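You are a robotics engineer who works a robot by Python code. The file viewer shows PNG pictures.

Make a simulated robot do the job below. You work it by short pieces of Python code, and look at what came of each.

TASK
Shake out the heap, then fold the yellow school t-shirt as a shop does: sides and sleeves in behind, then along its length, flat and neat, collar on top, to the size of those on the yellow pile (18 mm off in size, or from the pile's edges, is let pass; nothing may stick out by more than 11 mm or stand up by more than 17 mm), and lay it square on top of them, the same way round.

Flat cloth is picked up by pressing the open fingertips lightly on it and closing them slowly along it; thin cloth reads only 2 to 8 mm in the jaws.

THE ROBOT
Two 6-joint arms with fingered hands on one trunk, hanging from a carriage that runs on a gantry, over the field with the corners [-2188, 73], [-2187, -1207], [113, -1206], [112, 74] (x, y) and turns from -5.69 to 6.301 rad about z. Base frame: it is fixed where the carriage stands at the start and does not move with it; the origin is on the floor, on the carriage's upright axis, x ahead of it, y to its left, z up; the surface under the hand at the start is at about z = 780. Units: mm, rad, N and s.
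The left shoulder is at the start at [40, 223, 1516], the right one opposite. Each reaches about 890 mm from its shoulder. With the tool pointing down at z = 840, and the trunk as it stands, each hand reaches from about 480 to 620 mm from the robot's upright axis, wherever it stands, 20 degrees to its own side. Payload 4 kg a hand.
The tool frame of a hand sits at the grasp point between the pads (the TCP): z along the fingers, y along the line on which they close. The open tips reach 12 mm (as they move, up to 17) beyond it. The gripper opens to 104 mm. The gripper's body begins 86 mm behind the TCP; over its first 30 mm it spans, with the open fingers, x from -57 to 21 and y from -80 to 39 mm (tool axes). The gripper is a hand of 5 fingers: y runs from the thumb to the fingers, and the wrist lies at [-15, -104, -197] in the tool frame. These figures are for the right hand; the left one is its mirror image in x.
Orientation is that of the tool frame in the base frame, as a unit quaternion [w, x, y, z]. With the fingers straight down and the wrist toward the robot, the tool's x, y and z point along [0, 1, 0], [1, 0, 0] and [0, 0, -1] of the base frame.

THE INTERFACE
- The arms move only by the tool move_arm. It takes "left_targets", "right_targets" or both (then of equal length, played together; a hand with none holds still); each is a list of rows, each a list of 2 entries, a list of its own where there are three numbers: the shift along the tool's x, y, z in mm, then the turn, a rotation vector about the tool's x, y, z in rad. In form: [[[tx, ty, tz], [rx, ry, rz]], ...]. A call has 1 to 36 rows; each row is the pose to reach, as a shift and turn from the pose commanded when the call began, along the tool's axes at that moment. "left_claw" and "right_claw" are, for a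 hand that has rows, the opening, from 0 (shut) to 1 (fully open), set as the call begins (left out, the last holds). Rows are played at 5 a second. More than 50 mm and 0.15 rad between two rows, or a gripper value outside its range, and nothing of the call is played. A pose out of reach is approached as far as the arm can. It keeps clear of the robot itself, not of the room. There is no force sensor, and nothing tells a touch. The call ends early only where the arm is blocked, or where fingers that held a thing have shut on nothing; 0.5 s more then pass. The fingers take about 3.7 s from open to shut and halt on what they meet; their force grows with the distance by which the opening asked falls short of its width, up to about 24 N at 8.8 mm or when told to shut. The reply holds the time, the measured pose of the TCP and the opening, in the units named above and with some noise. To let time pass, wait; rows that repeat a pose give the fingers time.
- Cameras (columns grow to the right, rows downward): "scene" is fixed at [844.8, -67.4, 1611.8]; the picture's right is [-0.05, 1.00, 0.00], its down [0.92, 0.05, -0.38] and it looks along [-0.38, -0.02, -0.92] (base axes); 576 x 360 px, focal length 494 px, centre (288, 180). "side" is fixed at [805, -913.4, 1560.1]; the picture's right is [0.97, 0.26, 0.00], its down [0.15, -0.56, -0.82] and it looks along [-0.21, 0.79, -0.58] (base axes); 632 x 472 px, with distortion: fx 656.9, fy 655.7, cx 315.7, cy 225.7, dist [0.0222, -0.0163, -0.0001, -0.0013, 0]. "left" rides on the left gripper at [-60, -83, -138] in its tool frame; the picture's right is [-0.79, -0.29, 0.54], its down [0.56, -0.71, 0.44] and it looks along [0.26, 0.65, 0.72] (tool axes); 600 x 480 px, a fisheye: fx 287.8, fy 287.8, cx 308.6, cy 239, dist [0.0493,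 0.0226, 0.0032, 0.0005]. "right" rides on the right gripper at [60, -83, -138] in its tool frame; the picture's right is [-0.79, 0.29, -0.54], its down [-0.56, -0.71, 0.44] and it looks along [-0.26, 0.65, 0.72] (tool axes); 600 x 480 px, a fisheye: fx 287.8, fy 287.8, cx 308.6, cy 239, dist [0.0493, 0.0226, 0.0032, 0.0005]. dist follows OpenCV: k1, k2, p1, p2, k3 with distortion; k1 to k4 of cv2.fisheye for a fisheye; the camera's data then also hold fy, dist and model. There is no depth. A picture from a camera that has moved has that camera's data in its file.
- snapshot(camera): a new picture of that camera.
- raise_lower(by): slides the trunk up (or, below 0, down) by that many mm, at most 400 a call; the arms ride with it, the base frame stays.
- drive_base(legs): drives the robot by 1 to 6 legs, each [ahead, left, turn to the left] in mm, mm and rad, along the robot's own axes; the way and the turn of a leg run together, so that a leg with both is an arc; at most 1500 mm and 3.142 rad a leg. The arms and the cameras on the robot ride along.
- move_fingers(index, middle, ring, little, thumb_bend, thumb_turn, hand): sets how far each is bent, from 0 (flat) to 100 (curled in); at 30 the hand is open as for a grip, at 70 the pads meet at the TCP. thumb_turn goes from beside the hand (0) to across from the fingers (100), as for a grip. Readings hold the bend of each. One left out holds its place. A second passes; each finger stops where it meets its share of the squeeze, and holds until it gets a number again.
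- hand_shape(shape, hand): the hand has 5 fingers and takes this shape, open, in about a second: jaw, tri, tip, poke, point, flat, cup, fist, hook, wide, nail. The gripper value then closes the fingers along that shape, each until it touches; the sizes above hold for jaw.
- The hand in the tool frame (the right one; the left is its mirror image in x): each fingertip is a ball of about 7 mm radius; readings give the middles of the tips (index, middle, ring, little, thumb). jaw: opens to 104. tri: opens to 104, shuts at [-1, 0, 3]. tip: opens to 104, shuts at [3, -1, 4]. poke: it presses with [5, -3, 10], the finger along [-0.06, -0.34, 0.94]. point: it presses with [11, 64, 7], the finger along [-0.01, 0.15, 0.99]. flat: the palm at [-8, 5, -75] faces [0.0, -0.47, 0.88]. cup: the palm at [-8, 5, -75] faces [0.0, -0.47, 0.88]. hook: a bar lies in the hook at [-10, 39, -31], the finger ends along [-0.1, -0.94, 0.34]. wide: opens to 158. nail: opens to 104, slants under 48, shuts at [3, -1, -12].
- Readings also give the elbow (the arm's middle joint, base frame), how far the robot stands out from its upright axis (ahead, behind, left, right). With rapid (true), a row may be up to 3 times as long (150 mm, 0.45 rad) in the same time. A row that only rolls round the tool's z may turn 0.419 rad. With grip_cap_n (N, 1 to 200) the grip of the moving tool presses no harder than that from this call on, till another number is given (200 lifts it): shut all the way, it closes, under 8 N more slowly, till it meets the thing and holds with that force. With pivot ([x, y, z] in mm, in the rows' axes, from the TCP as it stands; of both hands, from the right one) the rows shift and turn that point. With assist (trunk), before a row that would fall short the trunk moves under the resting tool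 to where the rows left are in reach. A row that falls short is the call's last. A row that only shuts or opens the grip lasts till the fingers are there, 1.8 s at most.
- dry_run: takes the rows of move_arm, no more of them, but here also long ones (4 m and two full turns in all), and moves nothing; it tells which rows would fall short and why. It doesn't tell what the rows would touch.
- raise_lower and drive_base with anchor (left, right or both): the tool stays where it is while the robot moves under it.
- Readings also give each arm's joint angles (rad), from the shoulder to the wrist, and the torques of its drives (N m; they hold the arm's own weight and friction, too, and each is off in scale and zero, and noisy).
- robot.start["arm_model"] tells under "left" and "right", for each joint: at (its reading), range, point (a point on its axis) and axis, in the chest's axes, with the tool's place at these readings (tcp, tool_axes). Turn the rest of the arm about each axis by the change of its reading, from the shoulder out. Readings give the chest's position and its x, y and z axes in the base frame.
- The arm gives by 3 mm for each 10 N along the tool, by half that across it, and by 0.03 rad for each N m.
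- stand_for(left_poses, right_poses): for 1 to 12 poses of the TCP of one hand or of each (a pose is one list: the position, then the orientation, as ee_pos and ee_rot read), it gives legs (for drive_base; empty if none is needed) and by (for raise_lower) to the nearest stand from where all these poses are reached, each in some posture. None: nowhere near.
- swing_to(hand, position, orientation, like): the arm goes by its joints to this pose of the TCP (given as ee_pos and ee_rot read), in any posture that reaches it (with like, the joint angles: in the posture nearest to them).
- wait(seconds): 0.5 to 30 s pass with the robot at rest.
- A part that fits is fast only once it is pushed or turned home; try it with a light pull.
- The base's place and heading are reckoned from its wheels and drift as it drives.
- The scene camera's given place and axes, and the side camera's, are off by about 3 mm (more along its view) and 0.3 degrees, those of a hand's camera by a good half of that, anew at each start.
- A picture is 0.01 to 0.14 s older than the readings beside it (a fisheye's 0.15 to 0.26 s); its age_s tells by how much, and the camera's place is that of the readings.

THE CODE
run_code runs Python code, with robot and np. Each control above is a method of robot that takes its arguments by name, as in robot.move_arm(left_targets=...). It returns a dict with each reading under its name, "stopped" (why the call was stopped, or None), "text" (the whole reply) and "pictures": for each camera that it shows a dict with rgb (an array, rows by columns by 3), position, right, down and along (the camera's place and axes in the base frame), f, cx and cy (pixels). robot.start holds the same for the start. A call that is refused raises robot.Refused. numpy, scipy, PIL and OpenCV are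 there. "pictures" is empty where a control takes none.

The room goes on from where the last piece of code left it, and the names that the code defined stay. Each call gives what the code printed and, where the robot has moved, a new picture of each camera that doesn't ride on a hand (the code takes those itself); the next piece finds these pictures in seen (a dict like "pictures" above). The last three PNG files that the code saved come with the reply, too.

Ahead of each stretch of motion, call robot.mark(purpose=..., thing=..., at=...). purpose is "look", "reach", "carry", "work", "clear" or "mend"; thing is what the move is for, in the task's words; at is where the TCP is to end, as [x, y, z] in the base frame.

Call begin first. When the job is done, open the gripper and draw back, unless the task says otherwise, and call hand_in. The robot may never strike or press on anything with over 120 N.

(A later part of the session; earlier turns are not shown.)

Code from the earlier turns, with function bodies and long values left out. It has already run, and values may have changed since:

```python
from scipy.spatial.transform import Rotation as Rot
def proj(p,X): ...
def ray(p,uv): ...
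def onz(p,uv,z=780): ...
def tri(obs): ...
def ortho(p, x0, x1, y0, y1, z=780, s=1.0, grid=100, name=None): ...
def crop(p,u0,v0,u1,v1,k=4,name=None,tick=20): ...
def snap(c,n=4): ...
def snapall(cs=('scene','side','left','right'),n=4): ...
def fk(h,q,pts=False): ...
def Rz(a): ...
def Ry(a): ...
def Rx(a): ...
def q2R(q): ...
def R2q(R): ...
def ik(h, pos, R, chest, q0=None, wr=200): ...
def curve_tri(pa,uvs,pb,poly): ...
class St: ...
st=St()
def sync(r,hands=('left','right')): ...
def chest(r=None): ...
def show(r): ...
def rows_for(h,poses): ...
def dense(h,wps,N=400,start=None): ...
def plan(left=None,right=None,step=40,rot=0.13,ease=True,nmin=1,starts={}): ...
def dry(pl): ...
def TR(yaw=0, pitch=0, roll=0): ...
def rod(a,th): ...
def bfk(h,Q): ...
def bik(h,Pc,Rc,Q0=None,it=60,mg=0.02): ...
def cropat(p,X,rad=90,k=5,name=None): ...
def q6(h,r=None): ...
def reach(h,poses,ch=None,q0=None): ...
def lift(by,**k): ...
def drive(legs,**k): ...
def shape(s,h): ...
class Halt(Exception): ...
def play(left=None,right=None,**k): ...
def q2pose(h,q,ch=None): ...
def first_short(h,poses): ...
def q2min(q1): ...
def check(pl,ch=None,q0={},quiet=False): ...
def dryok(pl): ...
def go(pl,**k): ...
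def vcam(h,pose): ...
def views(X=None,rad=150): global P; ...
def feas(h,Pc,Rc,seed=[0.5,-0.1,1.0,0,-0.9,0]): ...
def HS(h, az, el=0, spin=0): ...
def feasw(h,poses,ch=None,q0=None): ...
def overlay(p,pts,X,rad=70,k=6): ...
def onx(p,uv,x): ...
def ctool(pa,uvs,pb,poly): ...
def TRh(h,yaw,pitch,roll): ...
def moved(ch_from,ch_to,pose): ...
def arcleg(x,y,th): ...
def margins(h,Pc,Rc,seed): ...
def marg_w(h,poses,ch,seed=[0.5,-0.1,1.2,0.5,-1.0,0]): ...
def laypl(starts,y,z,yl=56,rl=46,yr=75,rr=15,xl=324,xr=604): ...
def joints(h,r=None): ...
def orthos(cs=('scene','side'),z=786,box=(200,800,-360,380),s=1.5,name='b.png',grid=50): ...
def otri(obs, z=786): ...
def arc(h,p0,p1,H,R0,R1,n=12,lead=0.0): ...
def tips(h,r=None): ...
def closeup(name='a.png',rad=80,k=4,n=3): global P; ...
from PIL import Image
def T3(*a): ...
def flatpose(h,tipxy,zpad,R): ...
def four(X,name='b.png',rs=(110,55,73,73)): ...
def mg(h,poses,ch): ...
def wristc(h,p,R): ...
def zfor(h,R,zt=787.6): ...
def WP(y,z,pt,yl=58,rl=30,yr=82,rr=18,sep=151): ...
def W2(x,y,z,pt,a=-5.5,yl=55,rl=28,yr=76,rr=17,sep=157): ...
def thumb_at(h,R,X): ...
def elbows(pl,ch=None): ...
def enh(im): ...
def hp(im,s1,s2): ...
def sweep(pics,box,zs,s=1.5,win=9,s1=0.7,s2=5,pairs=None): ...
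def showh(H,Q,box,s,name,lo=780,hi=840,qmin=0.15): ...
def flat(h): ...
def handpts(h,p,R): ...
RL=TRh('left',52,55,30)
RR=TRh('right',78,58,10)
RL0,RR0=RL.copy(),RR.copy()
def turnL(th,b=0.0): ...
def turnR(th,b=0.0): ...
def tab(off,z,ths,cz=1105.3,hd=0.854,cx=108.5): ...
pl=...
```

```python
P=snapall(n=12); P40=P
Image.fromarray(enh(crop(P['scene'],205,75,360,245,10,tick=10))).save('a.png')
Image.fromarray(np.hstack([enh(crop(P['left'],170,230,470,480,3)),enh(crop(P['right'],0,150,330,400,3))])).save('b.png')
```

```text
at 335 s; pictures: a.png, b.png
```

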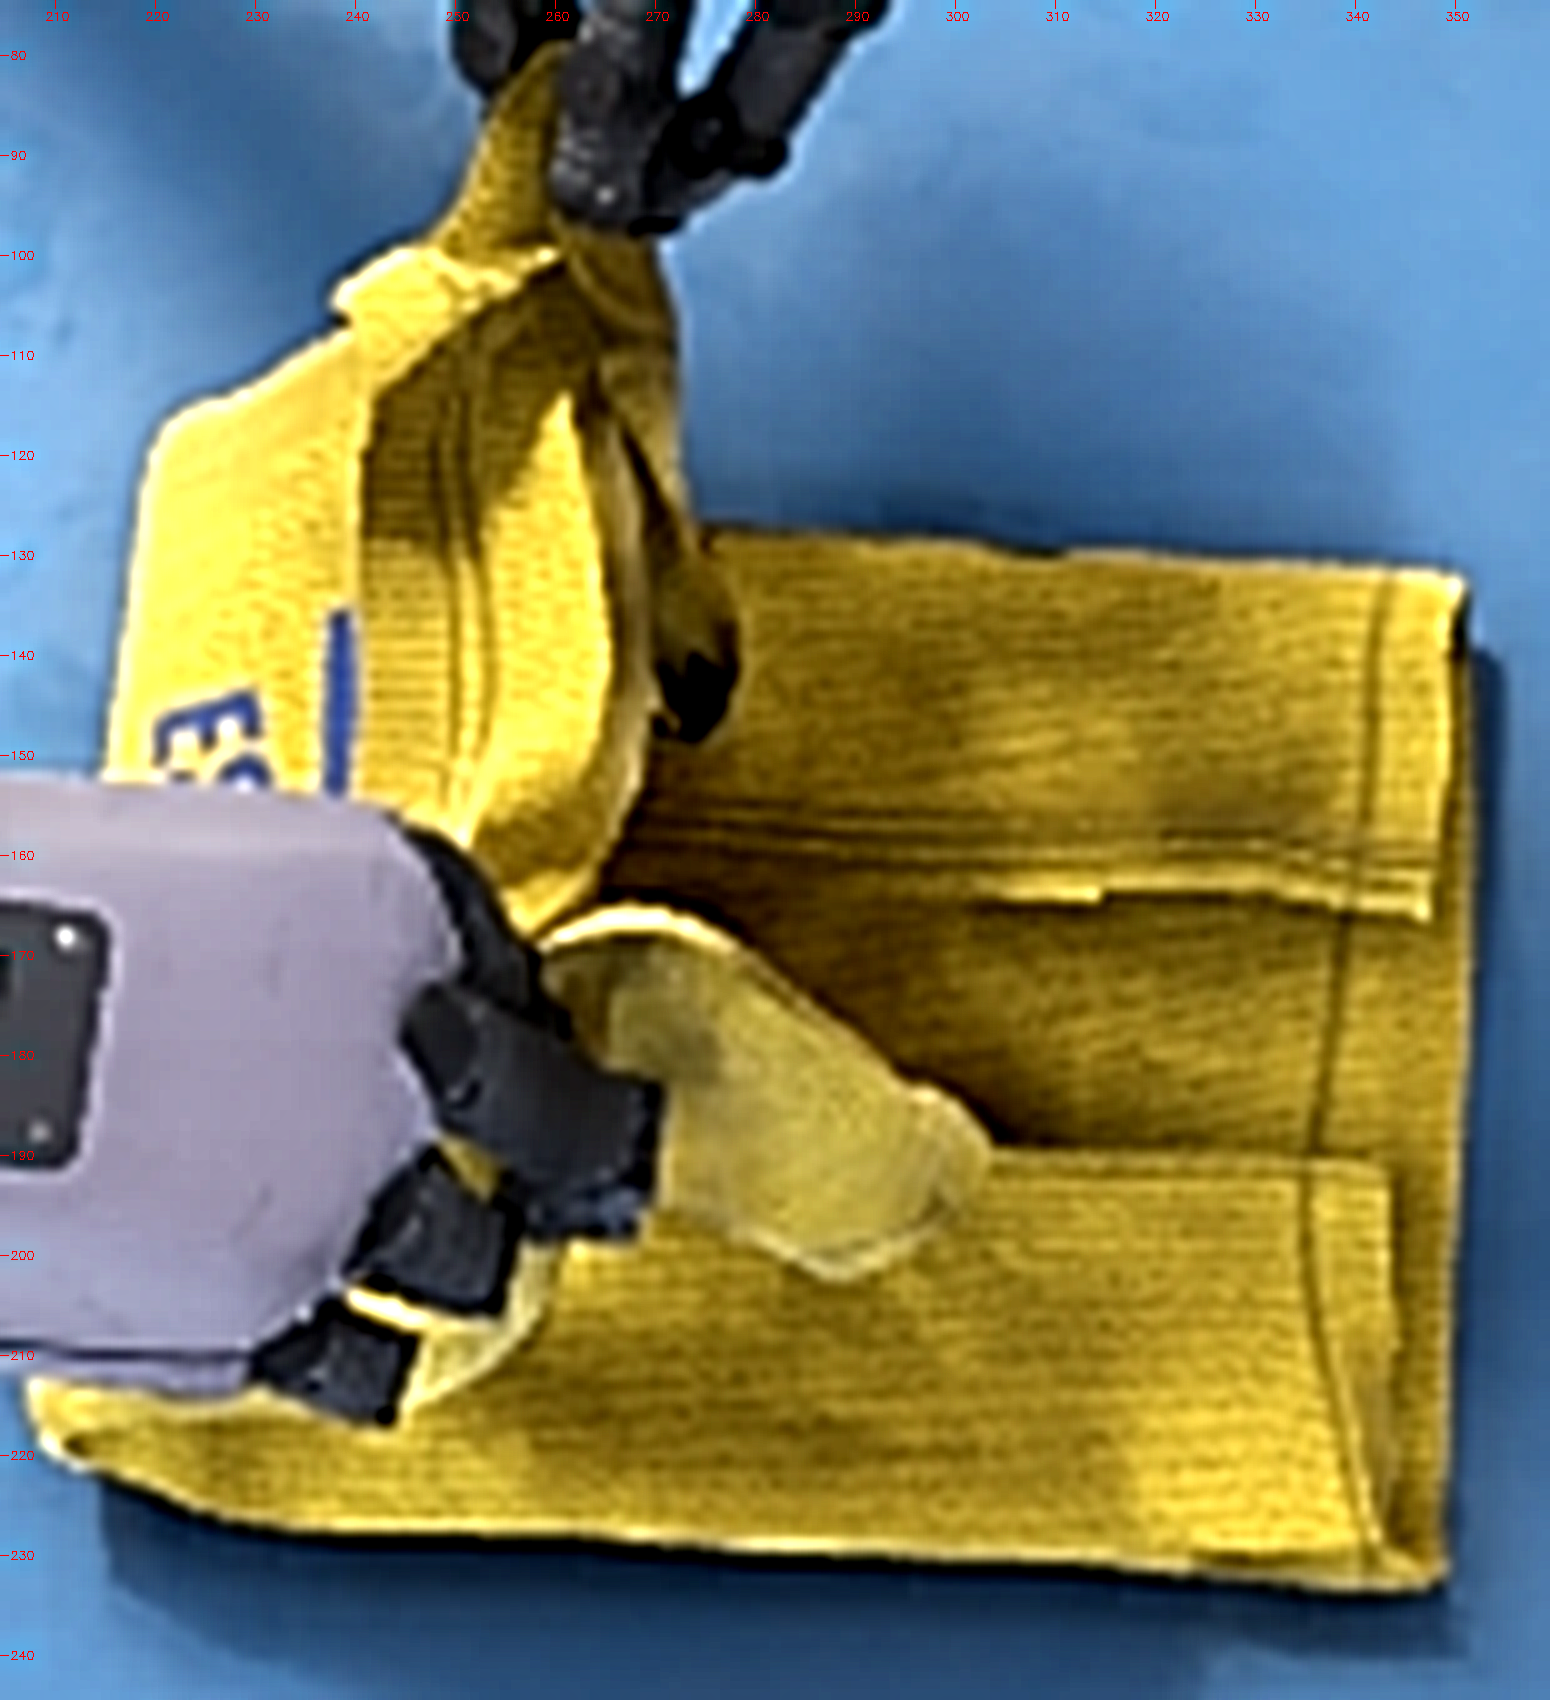

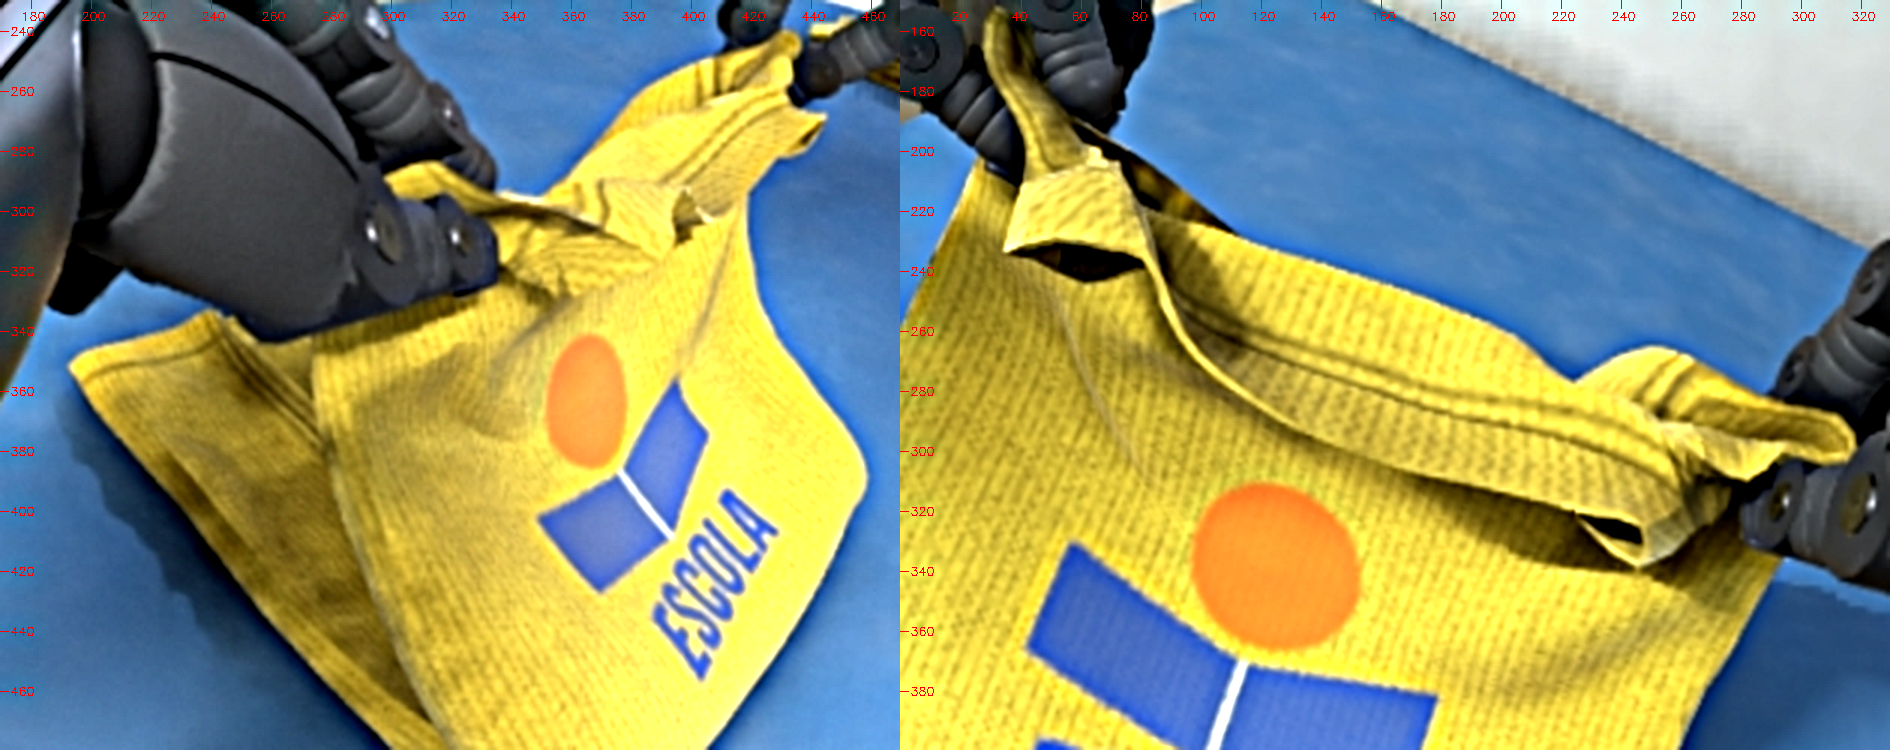

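```python
SL=((390,-97,940),turnL(33)); SR=((555,-97,940),turnR(33,6))
res=[]
for cx in (60,80,100,112):
  for cy in (-620,-600,-580):
    for hd in (49,53,57):
        c=(cx,cy,1105.3,np.radians(hd))
        a=mg('left',[SL,((405,-62,890),turnL(42,-8)),((417,-25,818),turnL(58,-5))],c)
        b=mg('right',[SR,((570,-62,890),turnR(42,5)),((585,-25,818),turnR(55,3))],c)
        res.append((round(float(min(a.min(),b.min())),2),cx,cy,hd,a.round(2).tolist(),b.round(2).tolist()))
for r_ in sorted(res)[::-1][:10]: print(r_)
```

```text
(-0.23, 112, -600, 49, [-0.23, 0.44, 0.7], [-0.05, 0.08, 0.15])
(-0.26, 112, -620, 53, [-0.26, 0.33, 0.6], [0.17, 0.28, 0.17])
(-0.32, 100, -600, 49, [-0.32, 0.33, 0.63], [0.07, 0.18, 0.11])
(-0.35, 100, -620, 53, [-0.35, 0.25, 0.54], [0.29, 0.38, 0.06])
(-0.51, 112, -580, 49, [-0.51, 0.25, 0.55], [-0.05, 0.06, 0.15])
(-0.54, 112, -600, 53, [-0.54, 0.13, 0.45], [0.17, 0.26, 0.33])
(-1.0, 112, -580, 57, [-1.0, -0.34, 0.06], [0.43, 0.46, 0.54])
(-1.0, 112, -580, 53, [-1.0, -0.07, 0.29], [0.18, 0.25, 0.34])
(-1.0, 112, -600, 57, [-1.0, -0.13, 0.22], [0.41, 0.47, 0.53])
(-1.0, 112, -620, 57, [-1.0, 0.06, 0.38], [0.4, 0.48, 0.4])
at 335 s; pictures: none, as the robot has not moved
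```

```python
c1=(106,-678,1105.3,np.radians(49.5)); c2=(111,-597,1105.3,np.radians(50.5))
A_L=[((396,-106,941),turnL(36,-3)),((392,-84,925),turnL(40,-8)),((402,-63,888),turnL(44,-12))]
A_R=[((564,-106,941),turnR(35,11)),((561,-84,925),turnR(37,12)),((571,-63,888),turnR(40,9))]
B_L=[((415,-42,850),turnL(52,-8)),((417,-26,819),turnL(60,-4))]
B_R=[((584,-42,850),turnR(48,6)),((586,-26,819),turnR(54,2))]
print(mg('left',[st.cmd['left']]+A_L,c1).round(2),mg('right',[st.cmd['right']]+A_R,c1).round(2))
print(mg('left',[A_L[-1]]+B_L,c2).round(2),mg('right',[A_R[-1]]+B_R,c2).round(2))
```

```text
[0.16 0.47 0.56 0.64] [0.29 0.27 0.25 0.24]
[0.41 0.46 0.58] [0.26 0.29 0.21]
at 335 s; pictures: none, as the robot has not moved
```

```python
drive([arcleg(c1[0],c1[1],c1[3])],anchor='both')
pl=plan(left=A_L,right=A_R,step=20); elbows(pl)
go(pl)
P=views(); P41=P
orthos(z=795,box=(300,700,-350,150),s=2.3,name='b.png',grid=50)
Image.fromarray(enh(crop(P['scene'],205,75,360,245,8,tick=10))).save('c.png')
```

```text
t 340.7 stopped None chest [ 105.7   -678.9   1105.3      0.863]
  left [ 416.5 -123.5  939.7] err [0. 0. 0.] rot err 0.000 w 0.0 q [ 0.38 -0.17  0.    2.04  0.32 -1.12  0.44] elb [107.0, -424.0, 802.0]
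  right [ 581.9 -123.7  939.7] err [0. 0. 0.] rot err 0.000 w 0.0 q [ 0.93 -0.3   0.    1.28  0.34 -1.26 -0.34] elb [406.0, -513.0, 933.0]
left elbow [[93, -413, 799], [64, -387, 797], [39, -369, 797], [27, -360, 798], [24, -357, 799], [24, -355, 800]]
right elbow [[406, -510, 938], [410, -503, 953], [413, -497, 967], [415, -492, 980], [419, -488, 994], [422, -487, 1002]]
left n 6 maxerr 0.0  body 0.10@0 lim 0.28 |q5| 0.84 dq 0.13 elb y<-355 z>797 wr y<-102 z>916 end [ 0.38  0.14  1.79  0.82 -0.84  0.58]
right n 6 maxerr 0.0  body 0.08@3 lim 0.08 |q5| 1.02 dq 0.13 elb y<-487 z>938 wr y<-227 z>1036 end [ 1.16 -0.32  0.7   0.38 -1.02 -0.37]
t 342.5 stopped None chest [ 105.6   -679.1   1105.2      0.863]
  left [401.3 -63.1 887.8] err [-0.7 -0.1 -0.2] rot err 0.004 w 0.0 q [ 0.38  0.14  0.    1.79  0.81 -0.85  0.59] elb [24.0, -355.0, 800.0]
  right [570.9 -63.4 887.4] err [-0.1 -0.4 -0.6] rot err 0.004 w 0.0 q [ 1.16 -0.32  0.    0.7   0.37 -1.02 -0.37] elb [421.0, -487.0, 1001.0]
at 343 s; pictures: scene, side, a.png, b.png, c.png
```

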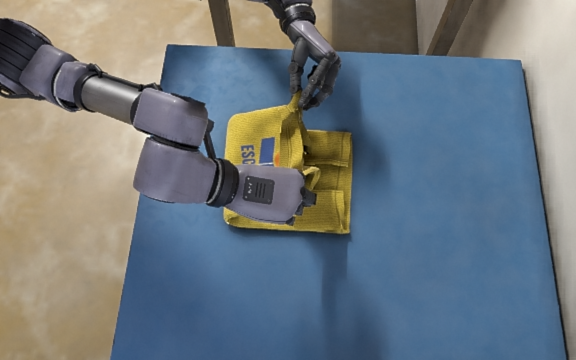

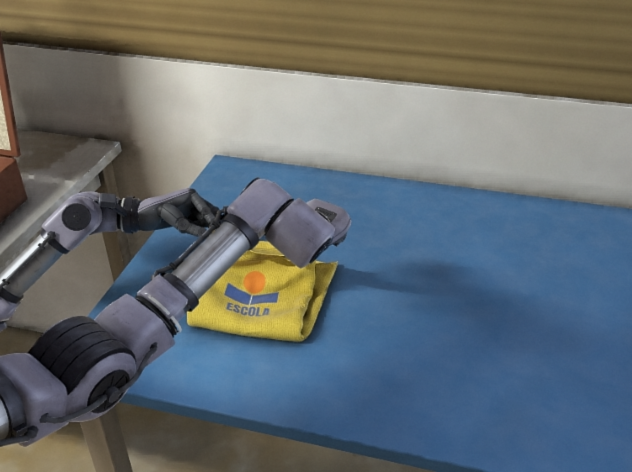

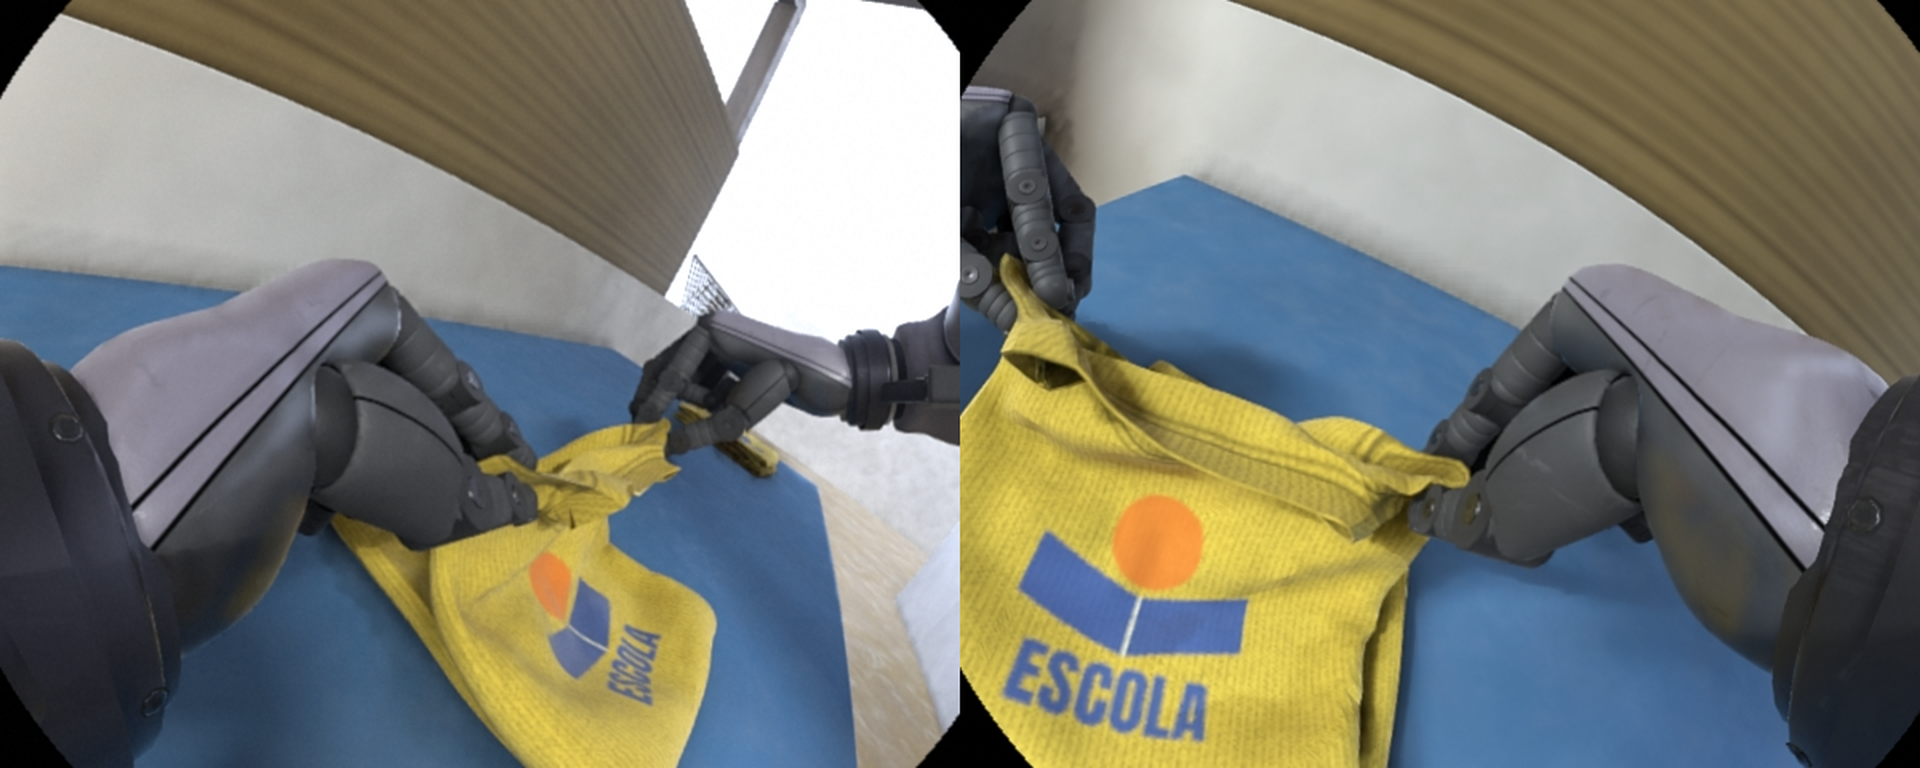

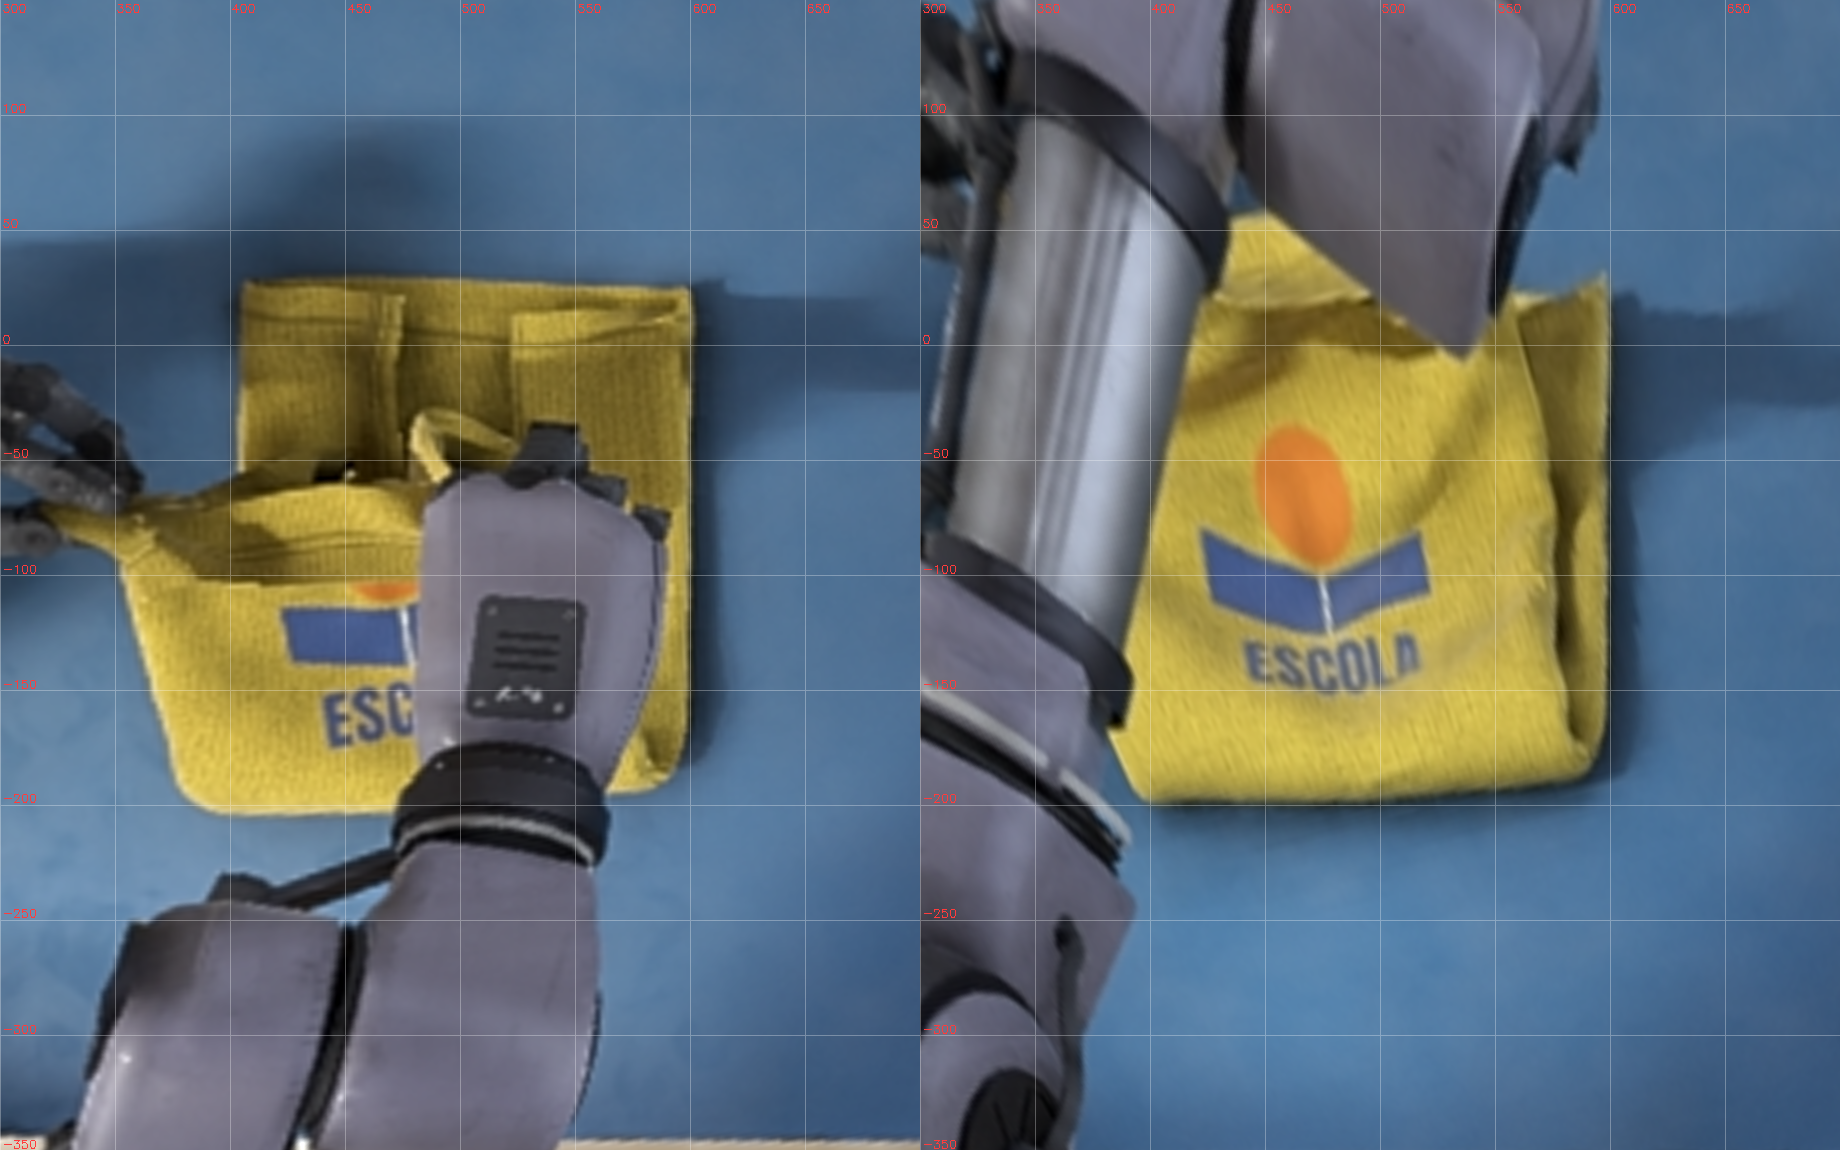

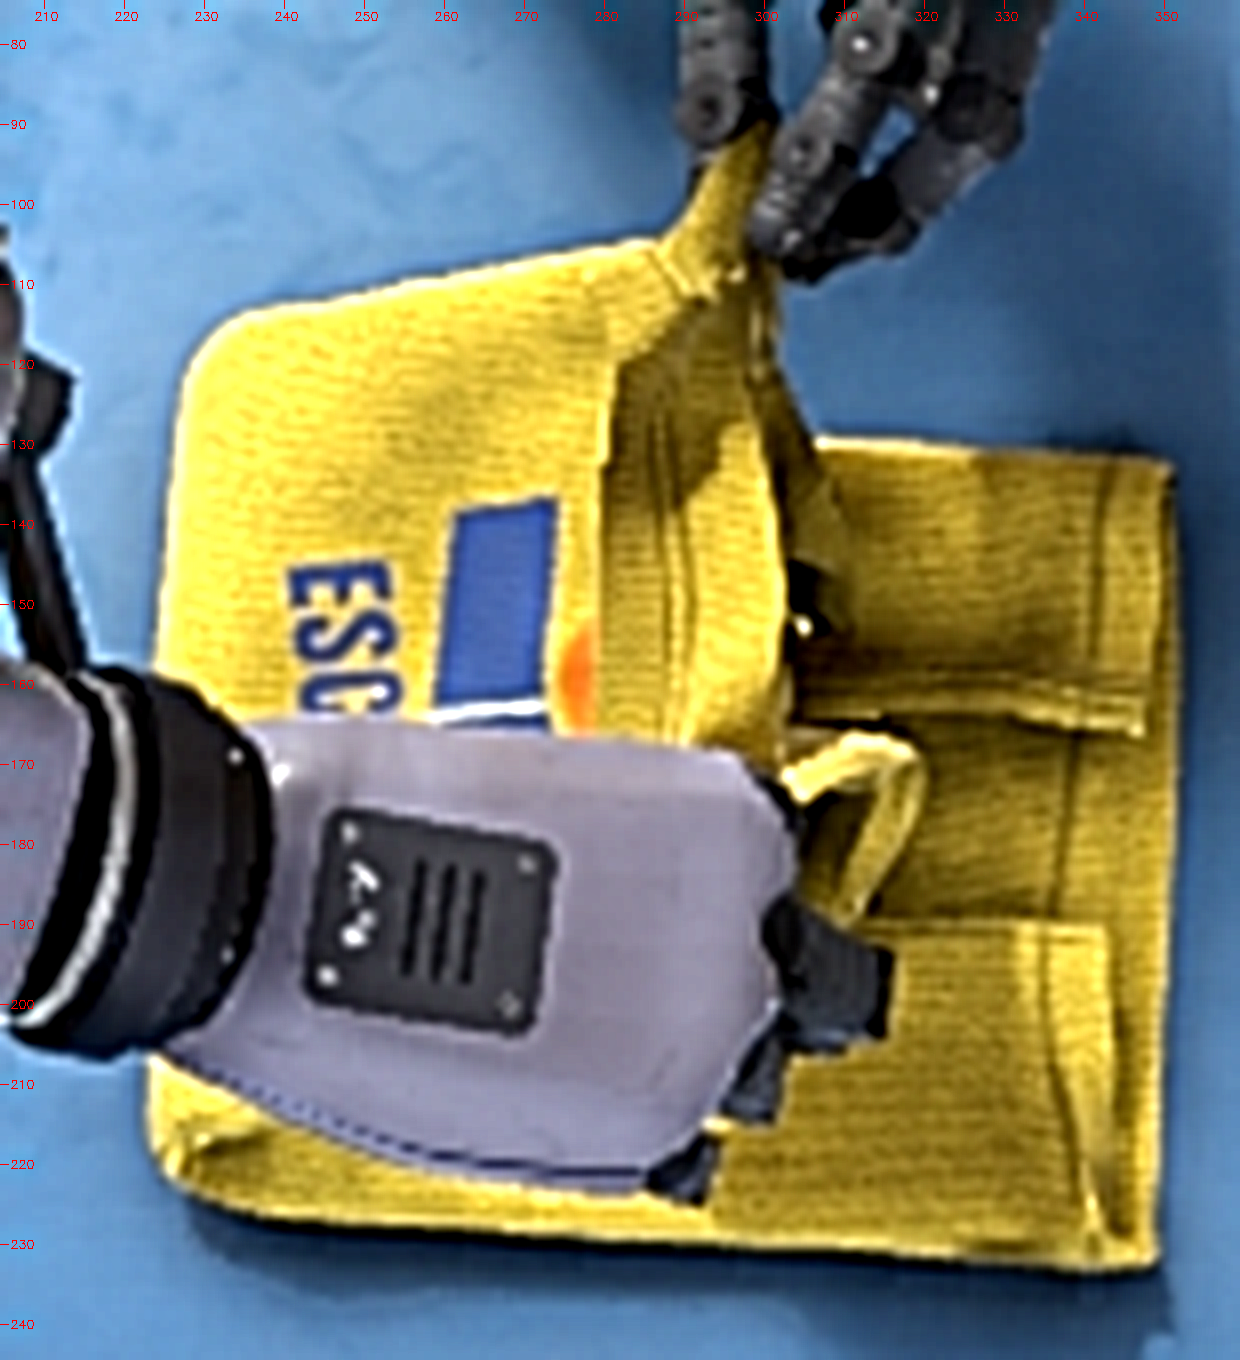

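```python
drive([arcleg(c2[0],c2[1],c2[3])],anchor='both')
B_L=[((418,-46,852),turnL(52,-8)),((419,-27,820),turnL(60,-4))]
B_R=[((587,-50,852),turnR(48,6)),((588,-31,820),turnR(54,2))]
pl=plan(left=B_L,right=B_R,step=16); elbows(pl)
go(pl)
P=views(); P42=P
orthos(z=800,box=(300,700,-300,120),s=2.4,name='b.png',grid=50)
```

```text
t 345.2 stopped None chest [ 111.2   -597.7   1105.2      0.883]
  left [401.  -63.6 887.4] err [0. 0. 0.] rot err 0.000 w 0.0 q [ 0.22 -0.05  0.    2.03  0.65 -0.95  0.58] elb [44.0, -355.0, 776.0]
  right [570.2 -64.1 887.1] err [0. 0. 0.] rot err 0.000 w 0.0 q [ 0.84 -0.29  0.    1.33  0.33 -1.35 -0.34] elb [402.0, -440.0, 909.0]
left elbow [[47, -355, 777], [52, -352, 779], [56, -348, 781], [57, -343, 783], [56, -336, 784], [56, -329, 786], [55, -325, 787]]
right elbow [[404, -438, 912], [409, -434, 920], [412, -429, 929], [412, -424, 939], [412, -418, 949], [413, -412, 962], [413, -408, 970]]
left n 7 maxerr 0.0  body 0.13@1 lim 0.34 |q5| 0.95 dq 0.04 elb y<-325 z>777 wr y<-60 z>884 end [ 0.32 -0.02  1.78  0.62 -1.    0.72]
right n 7 maxerr 0.0  body 0.07@6 lim 0.08 |q5| 1.17 dq 0.11 elb y<-408 z>912 wr y<-152 z>1008 end [ 1.05 -0.33  0.77  0.11 -1.17 -0.34]
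t 347.3 stopped None chest [ 111.5   -597.6   1105.2      0.882]
  left [419.3 -26.6 820.1] err [0.3 0.4 0.1] rot err 0.006 w 0.0 q [ 0.31 -0.02  0.    1.78  0.61 -0.99  0.72] elb [56.0, -325.0, 787.0]
  right [588.1 -31.5 820.5] err [ 0.1 -0.5  0.5] rot err 0.004 w 0.0 q [ 1.05 -0.33  0.    0.78  0.11 -1.17 -0.35] elb [413.0, -408.0, 969.0]
at 347 s; pictures: scene, side, a.png, b.png
```

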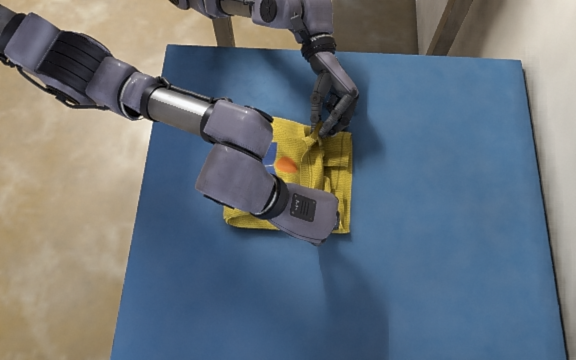

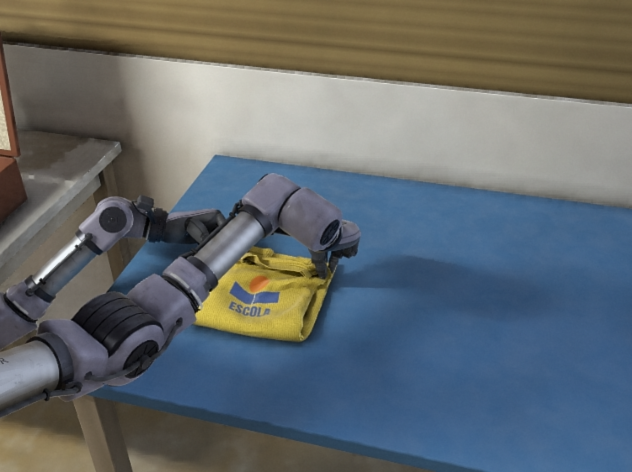

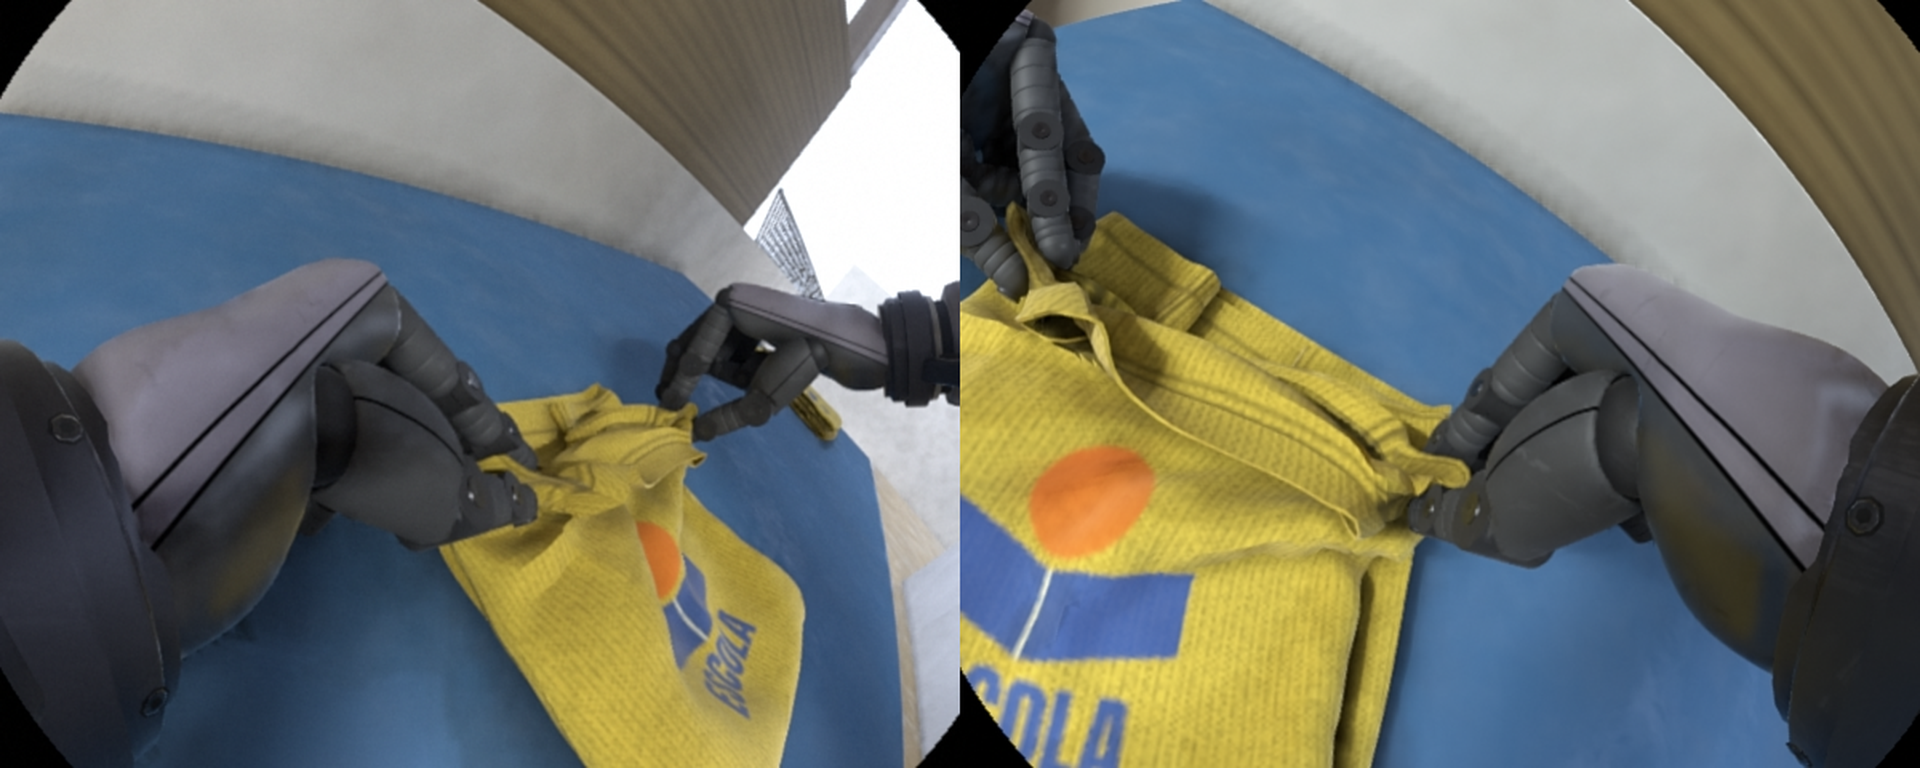

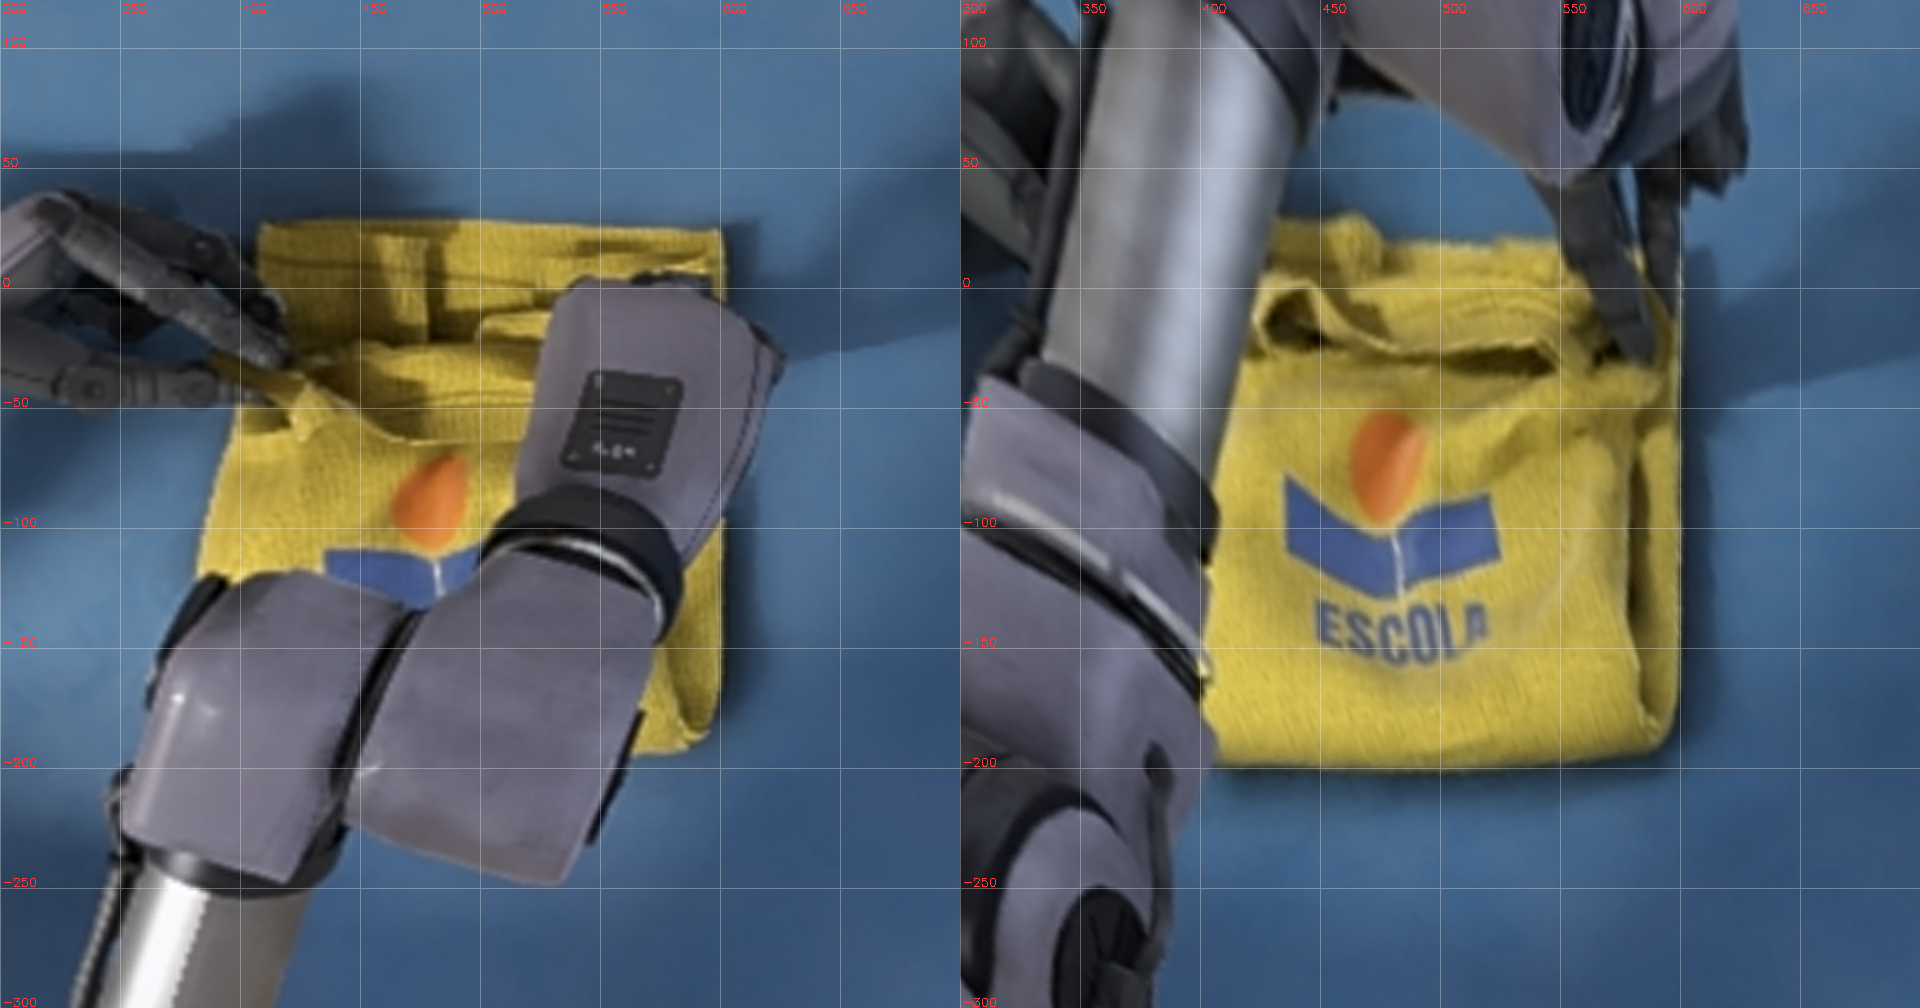

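```python
P=snapall(n=8); P42=P
Image.fromarray(np.hstack([ortho(P[c],360,640,-240,60,z=812,s=2.3,grid=20) for c in ('scene','side','right')])).save('a.png')
Image.fromarray(np.hstack([enh(crop(P['side'],190,235,350,355,6)),enh(crop(P['left'],260,240,530,480,3))])).save('b.png')
```

```text
at 351 s; pictures: a.png, b.png
```

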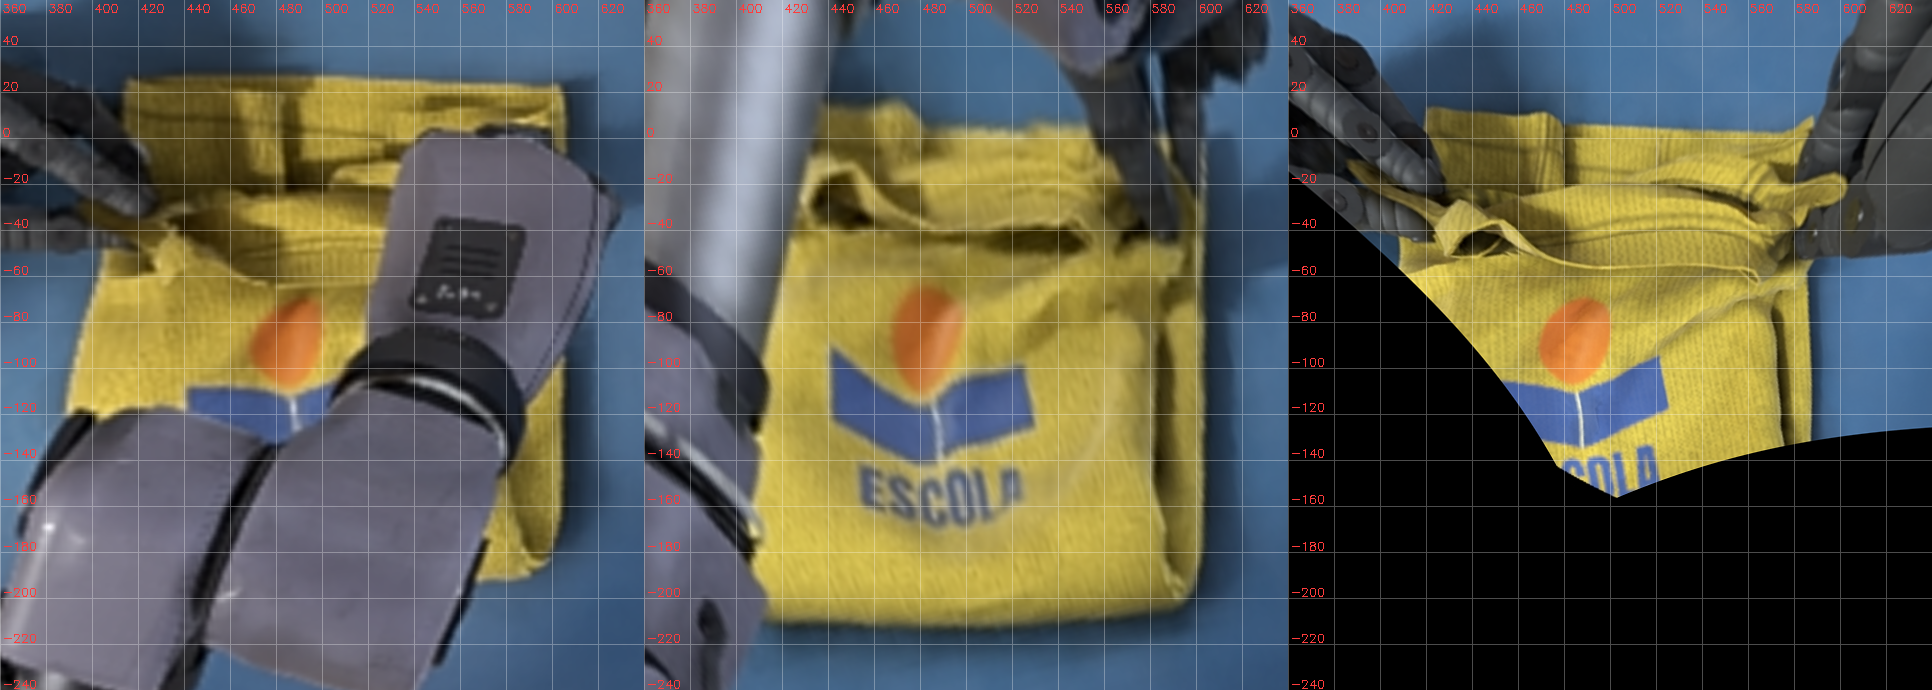

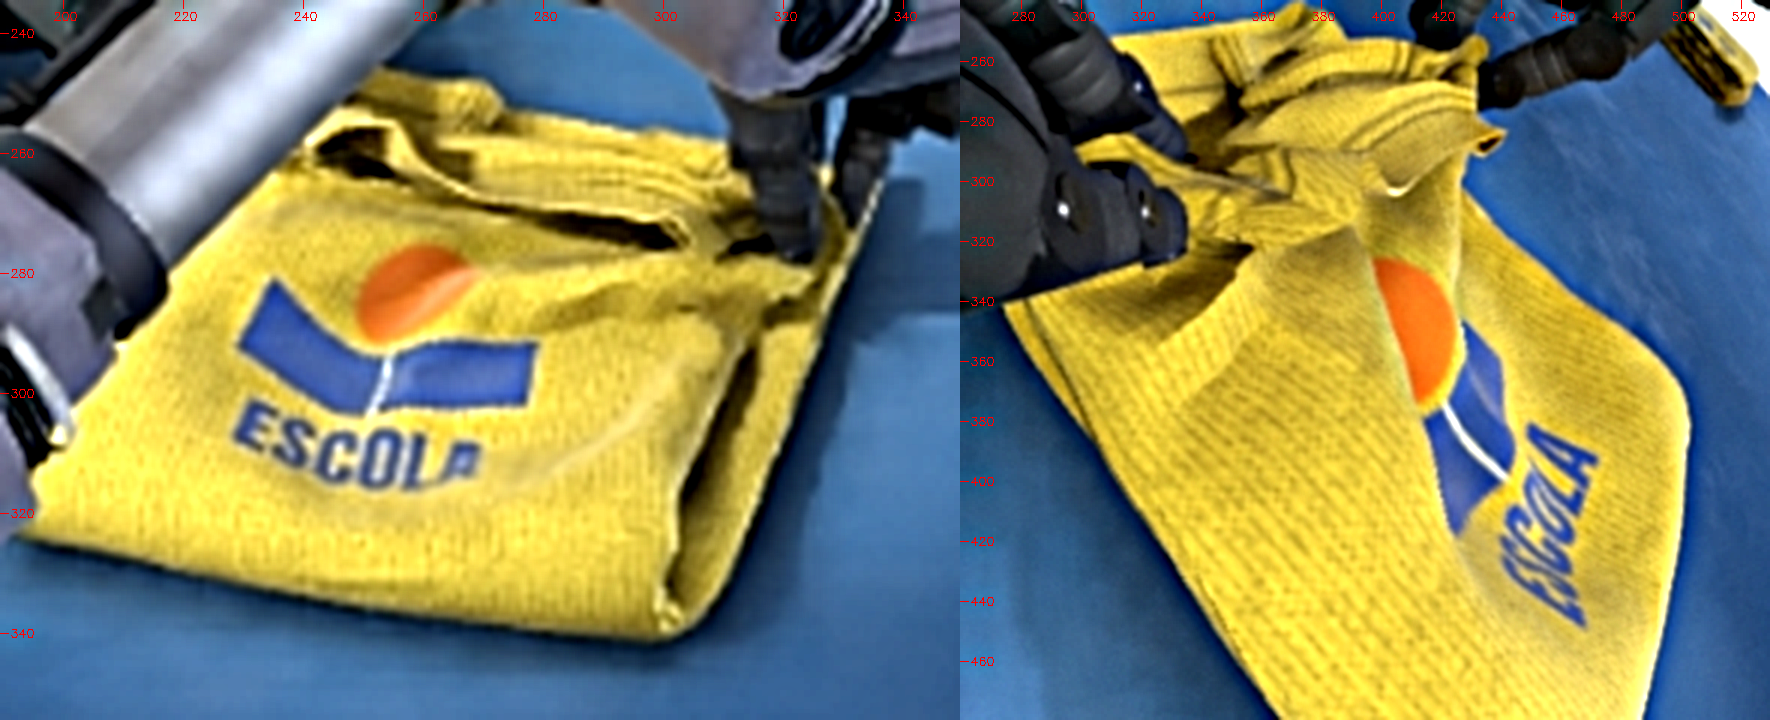

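```python
robot.mark(purpose='mend',thing='square the collar half on the hem half',at=[503,-28,820])
U_L=[((424,-52,865),turnL(52,-10)),((433,-86,912),turnL(46,-16))]
U_R=[((593,-54,865),turnR(47,5)),((602,-88,912),turnR(40,6))]
print(mg('left',U_L,chest()),mg('right',U_R,chest()))
pl=plan(left=U_L,right=U_R,step=22); elbows(pl)
go(pl)
P=views()
Image.fromarray(np.hstack([ortho(P[c],340,660,-260,60,z=802,s=3,grid=20) for c in ('scene','side')])).save('b.png')
```

```text
[0.347 0.022] [0.334 0.454]
left elbow [[56, -329, 786], [59, -337, 785], [62, -345, 784], [67, -353, 783], [74, -362, 784], [82, -372, 785], [86, -377, 785]]
right elbow [[413, -412, 962], [413, -418, 949], [414, -424, 939], [415, -430, 930], [417, -436, 922], [420, -443, 915], [422, -446, 911]]
left n 7 maxerr 0.0  body 0.01@6 lim 0.22 |q5| 0.97 dq 0.05 elb y<-329 z>783 wr y<-65 z>888 end [ 0.25 -0.18  2.03  0.59 -0.99  0.6 ]
right n 7 maxerr 0.0  body 0.08@0 lim 0.08 |q5| 1.20 dq 0.13 elb y<-412 z>911 wr y<-160 z>1013 end [ 0.87 -0.23  1.4   0.34 -1.42 -0.33]
t 353.9 stopped None chest [ 111.5   -597.5   1105.2      0.883]
  left [433.5 -86.8 911.9] err [ 0.5 -0.8 -0.1] rot err 0.005 w 0.0 q [ 0.25 -0.19  0.    2.03  0.59 -0.99  0.6 ] elb [87.0, -378.0, 785.0]
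  right [602.6 -88.4 912.3] err [ 0.6 -0.4  0.3] rot err 0.008 w 0.0 q [ 0.87 -0.23  0.    1.4   0.33 -1.43 -0.33] elb [422.0, -445.0, 912.0]
at 354 s; pictures: scene, side, a.png, b.png
```

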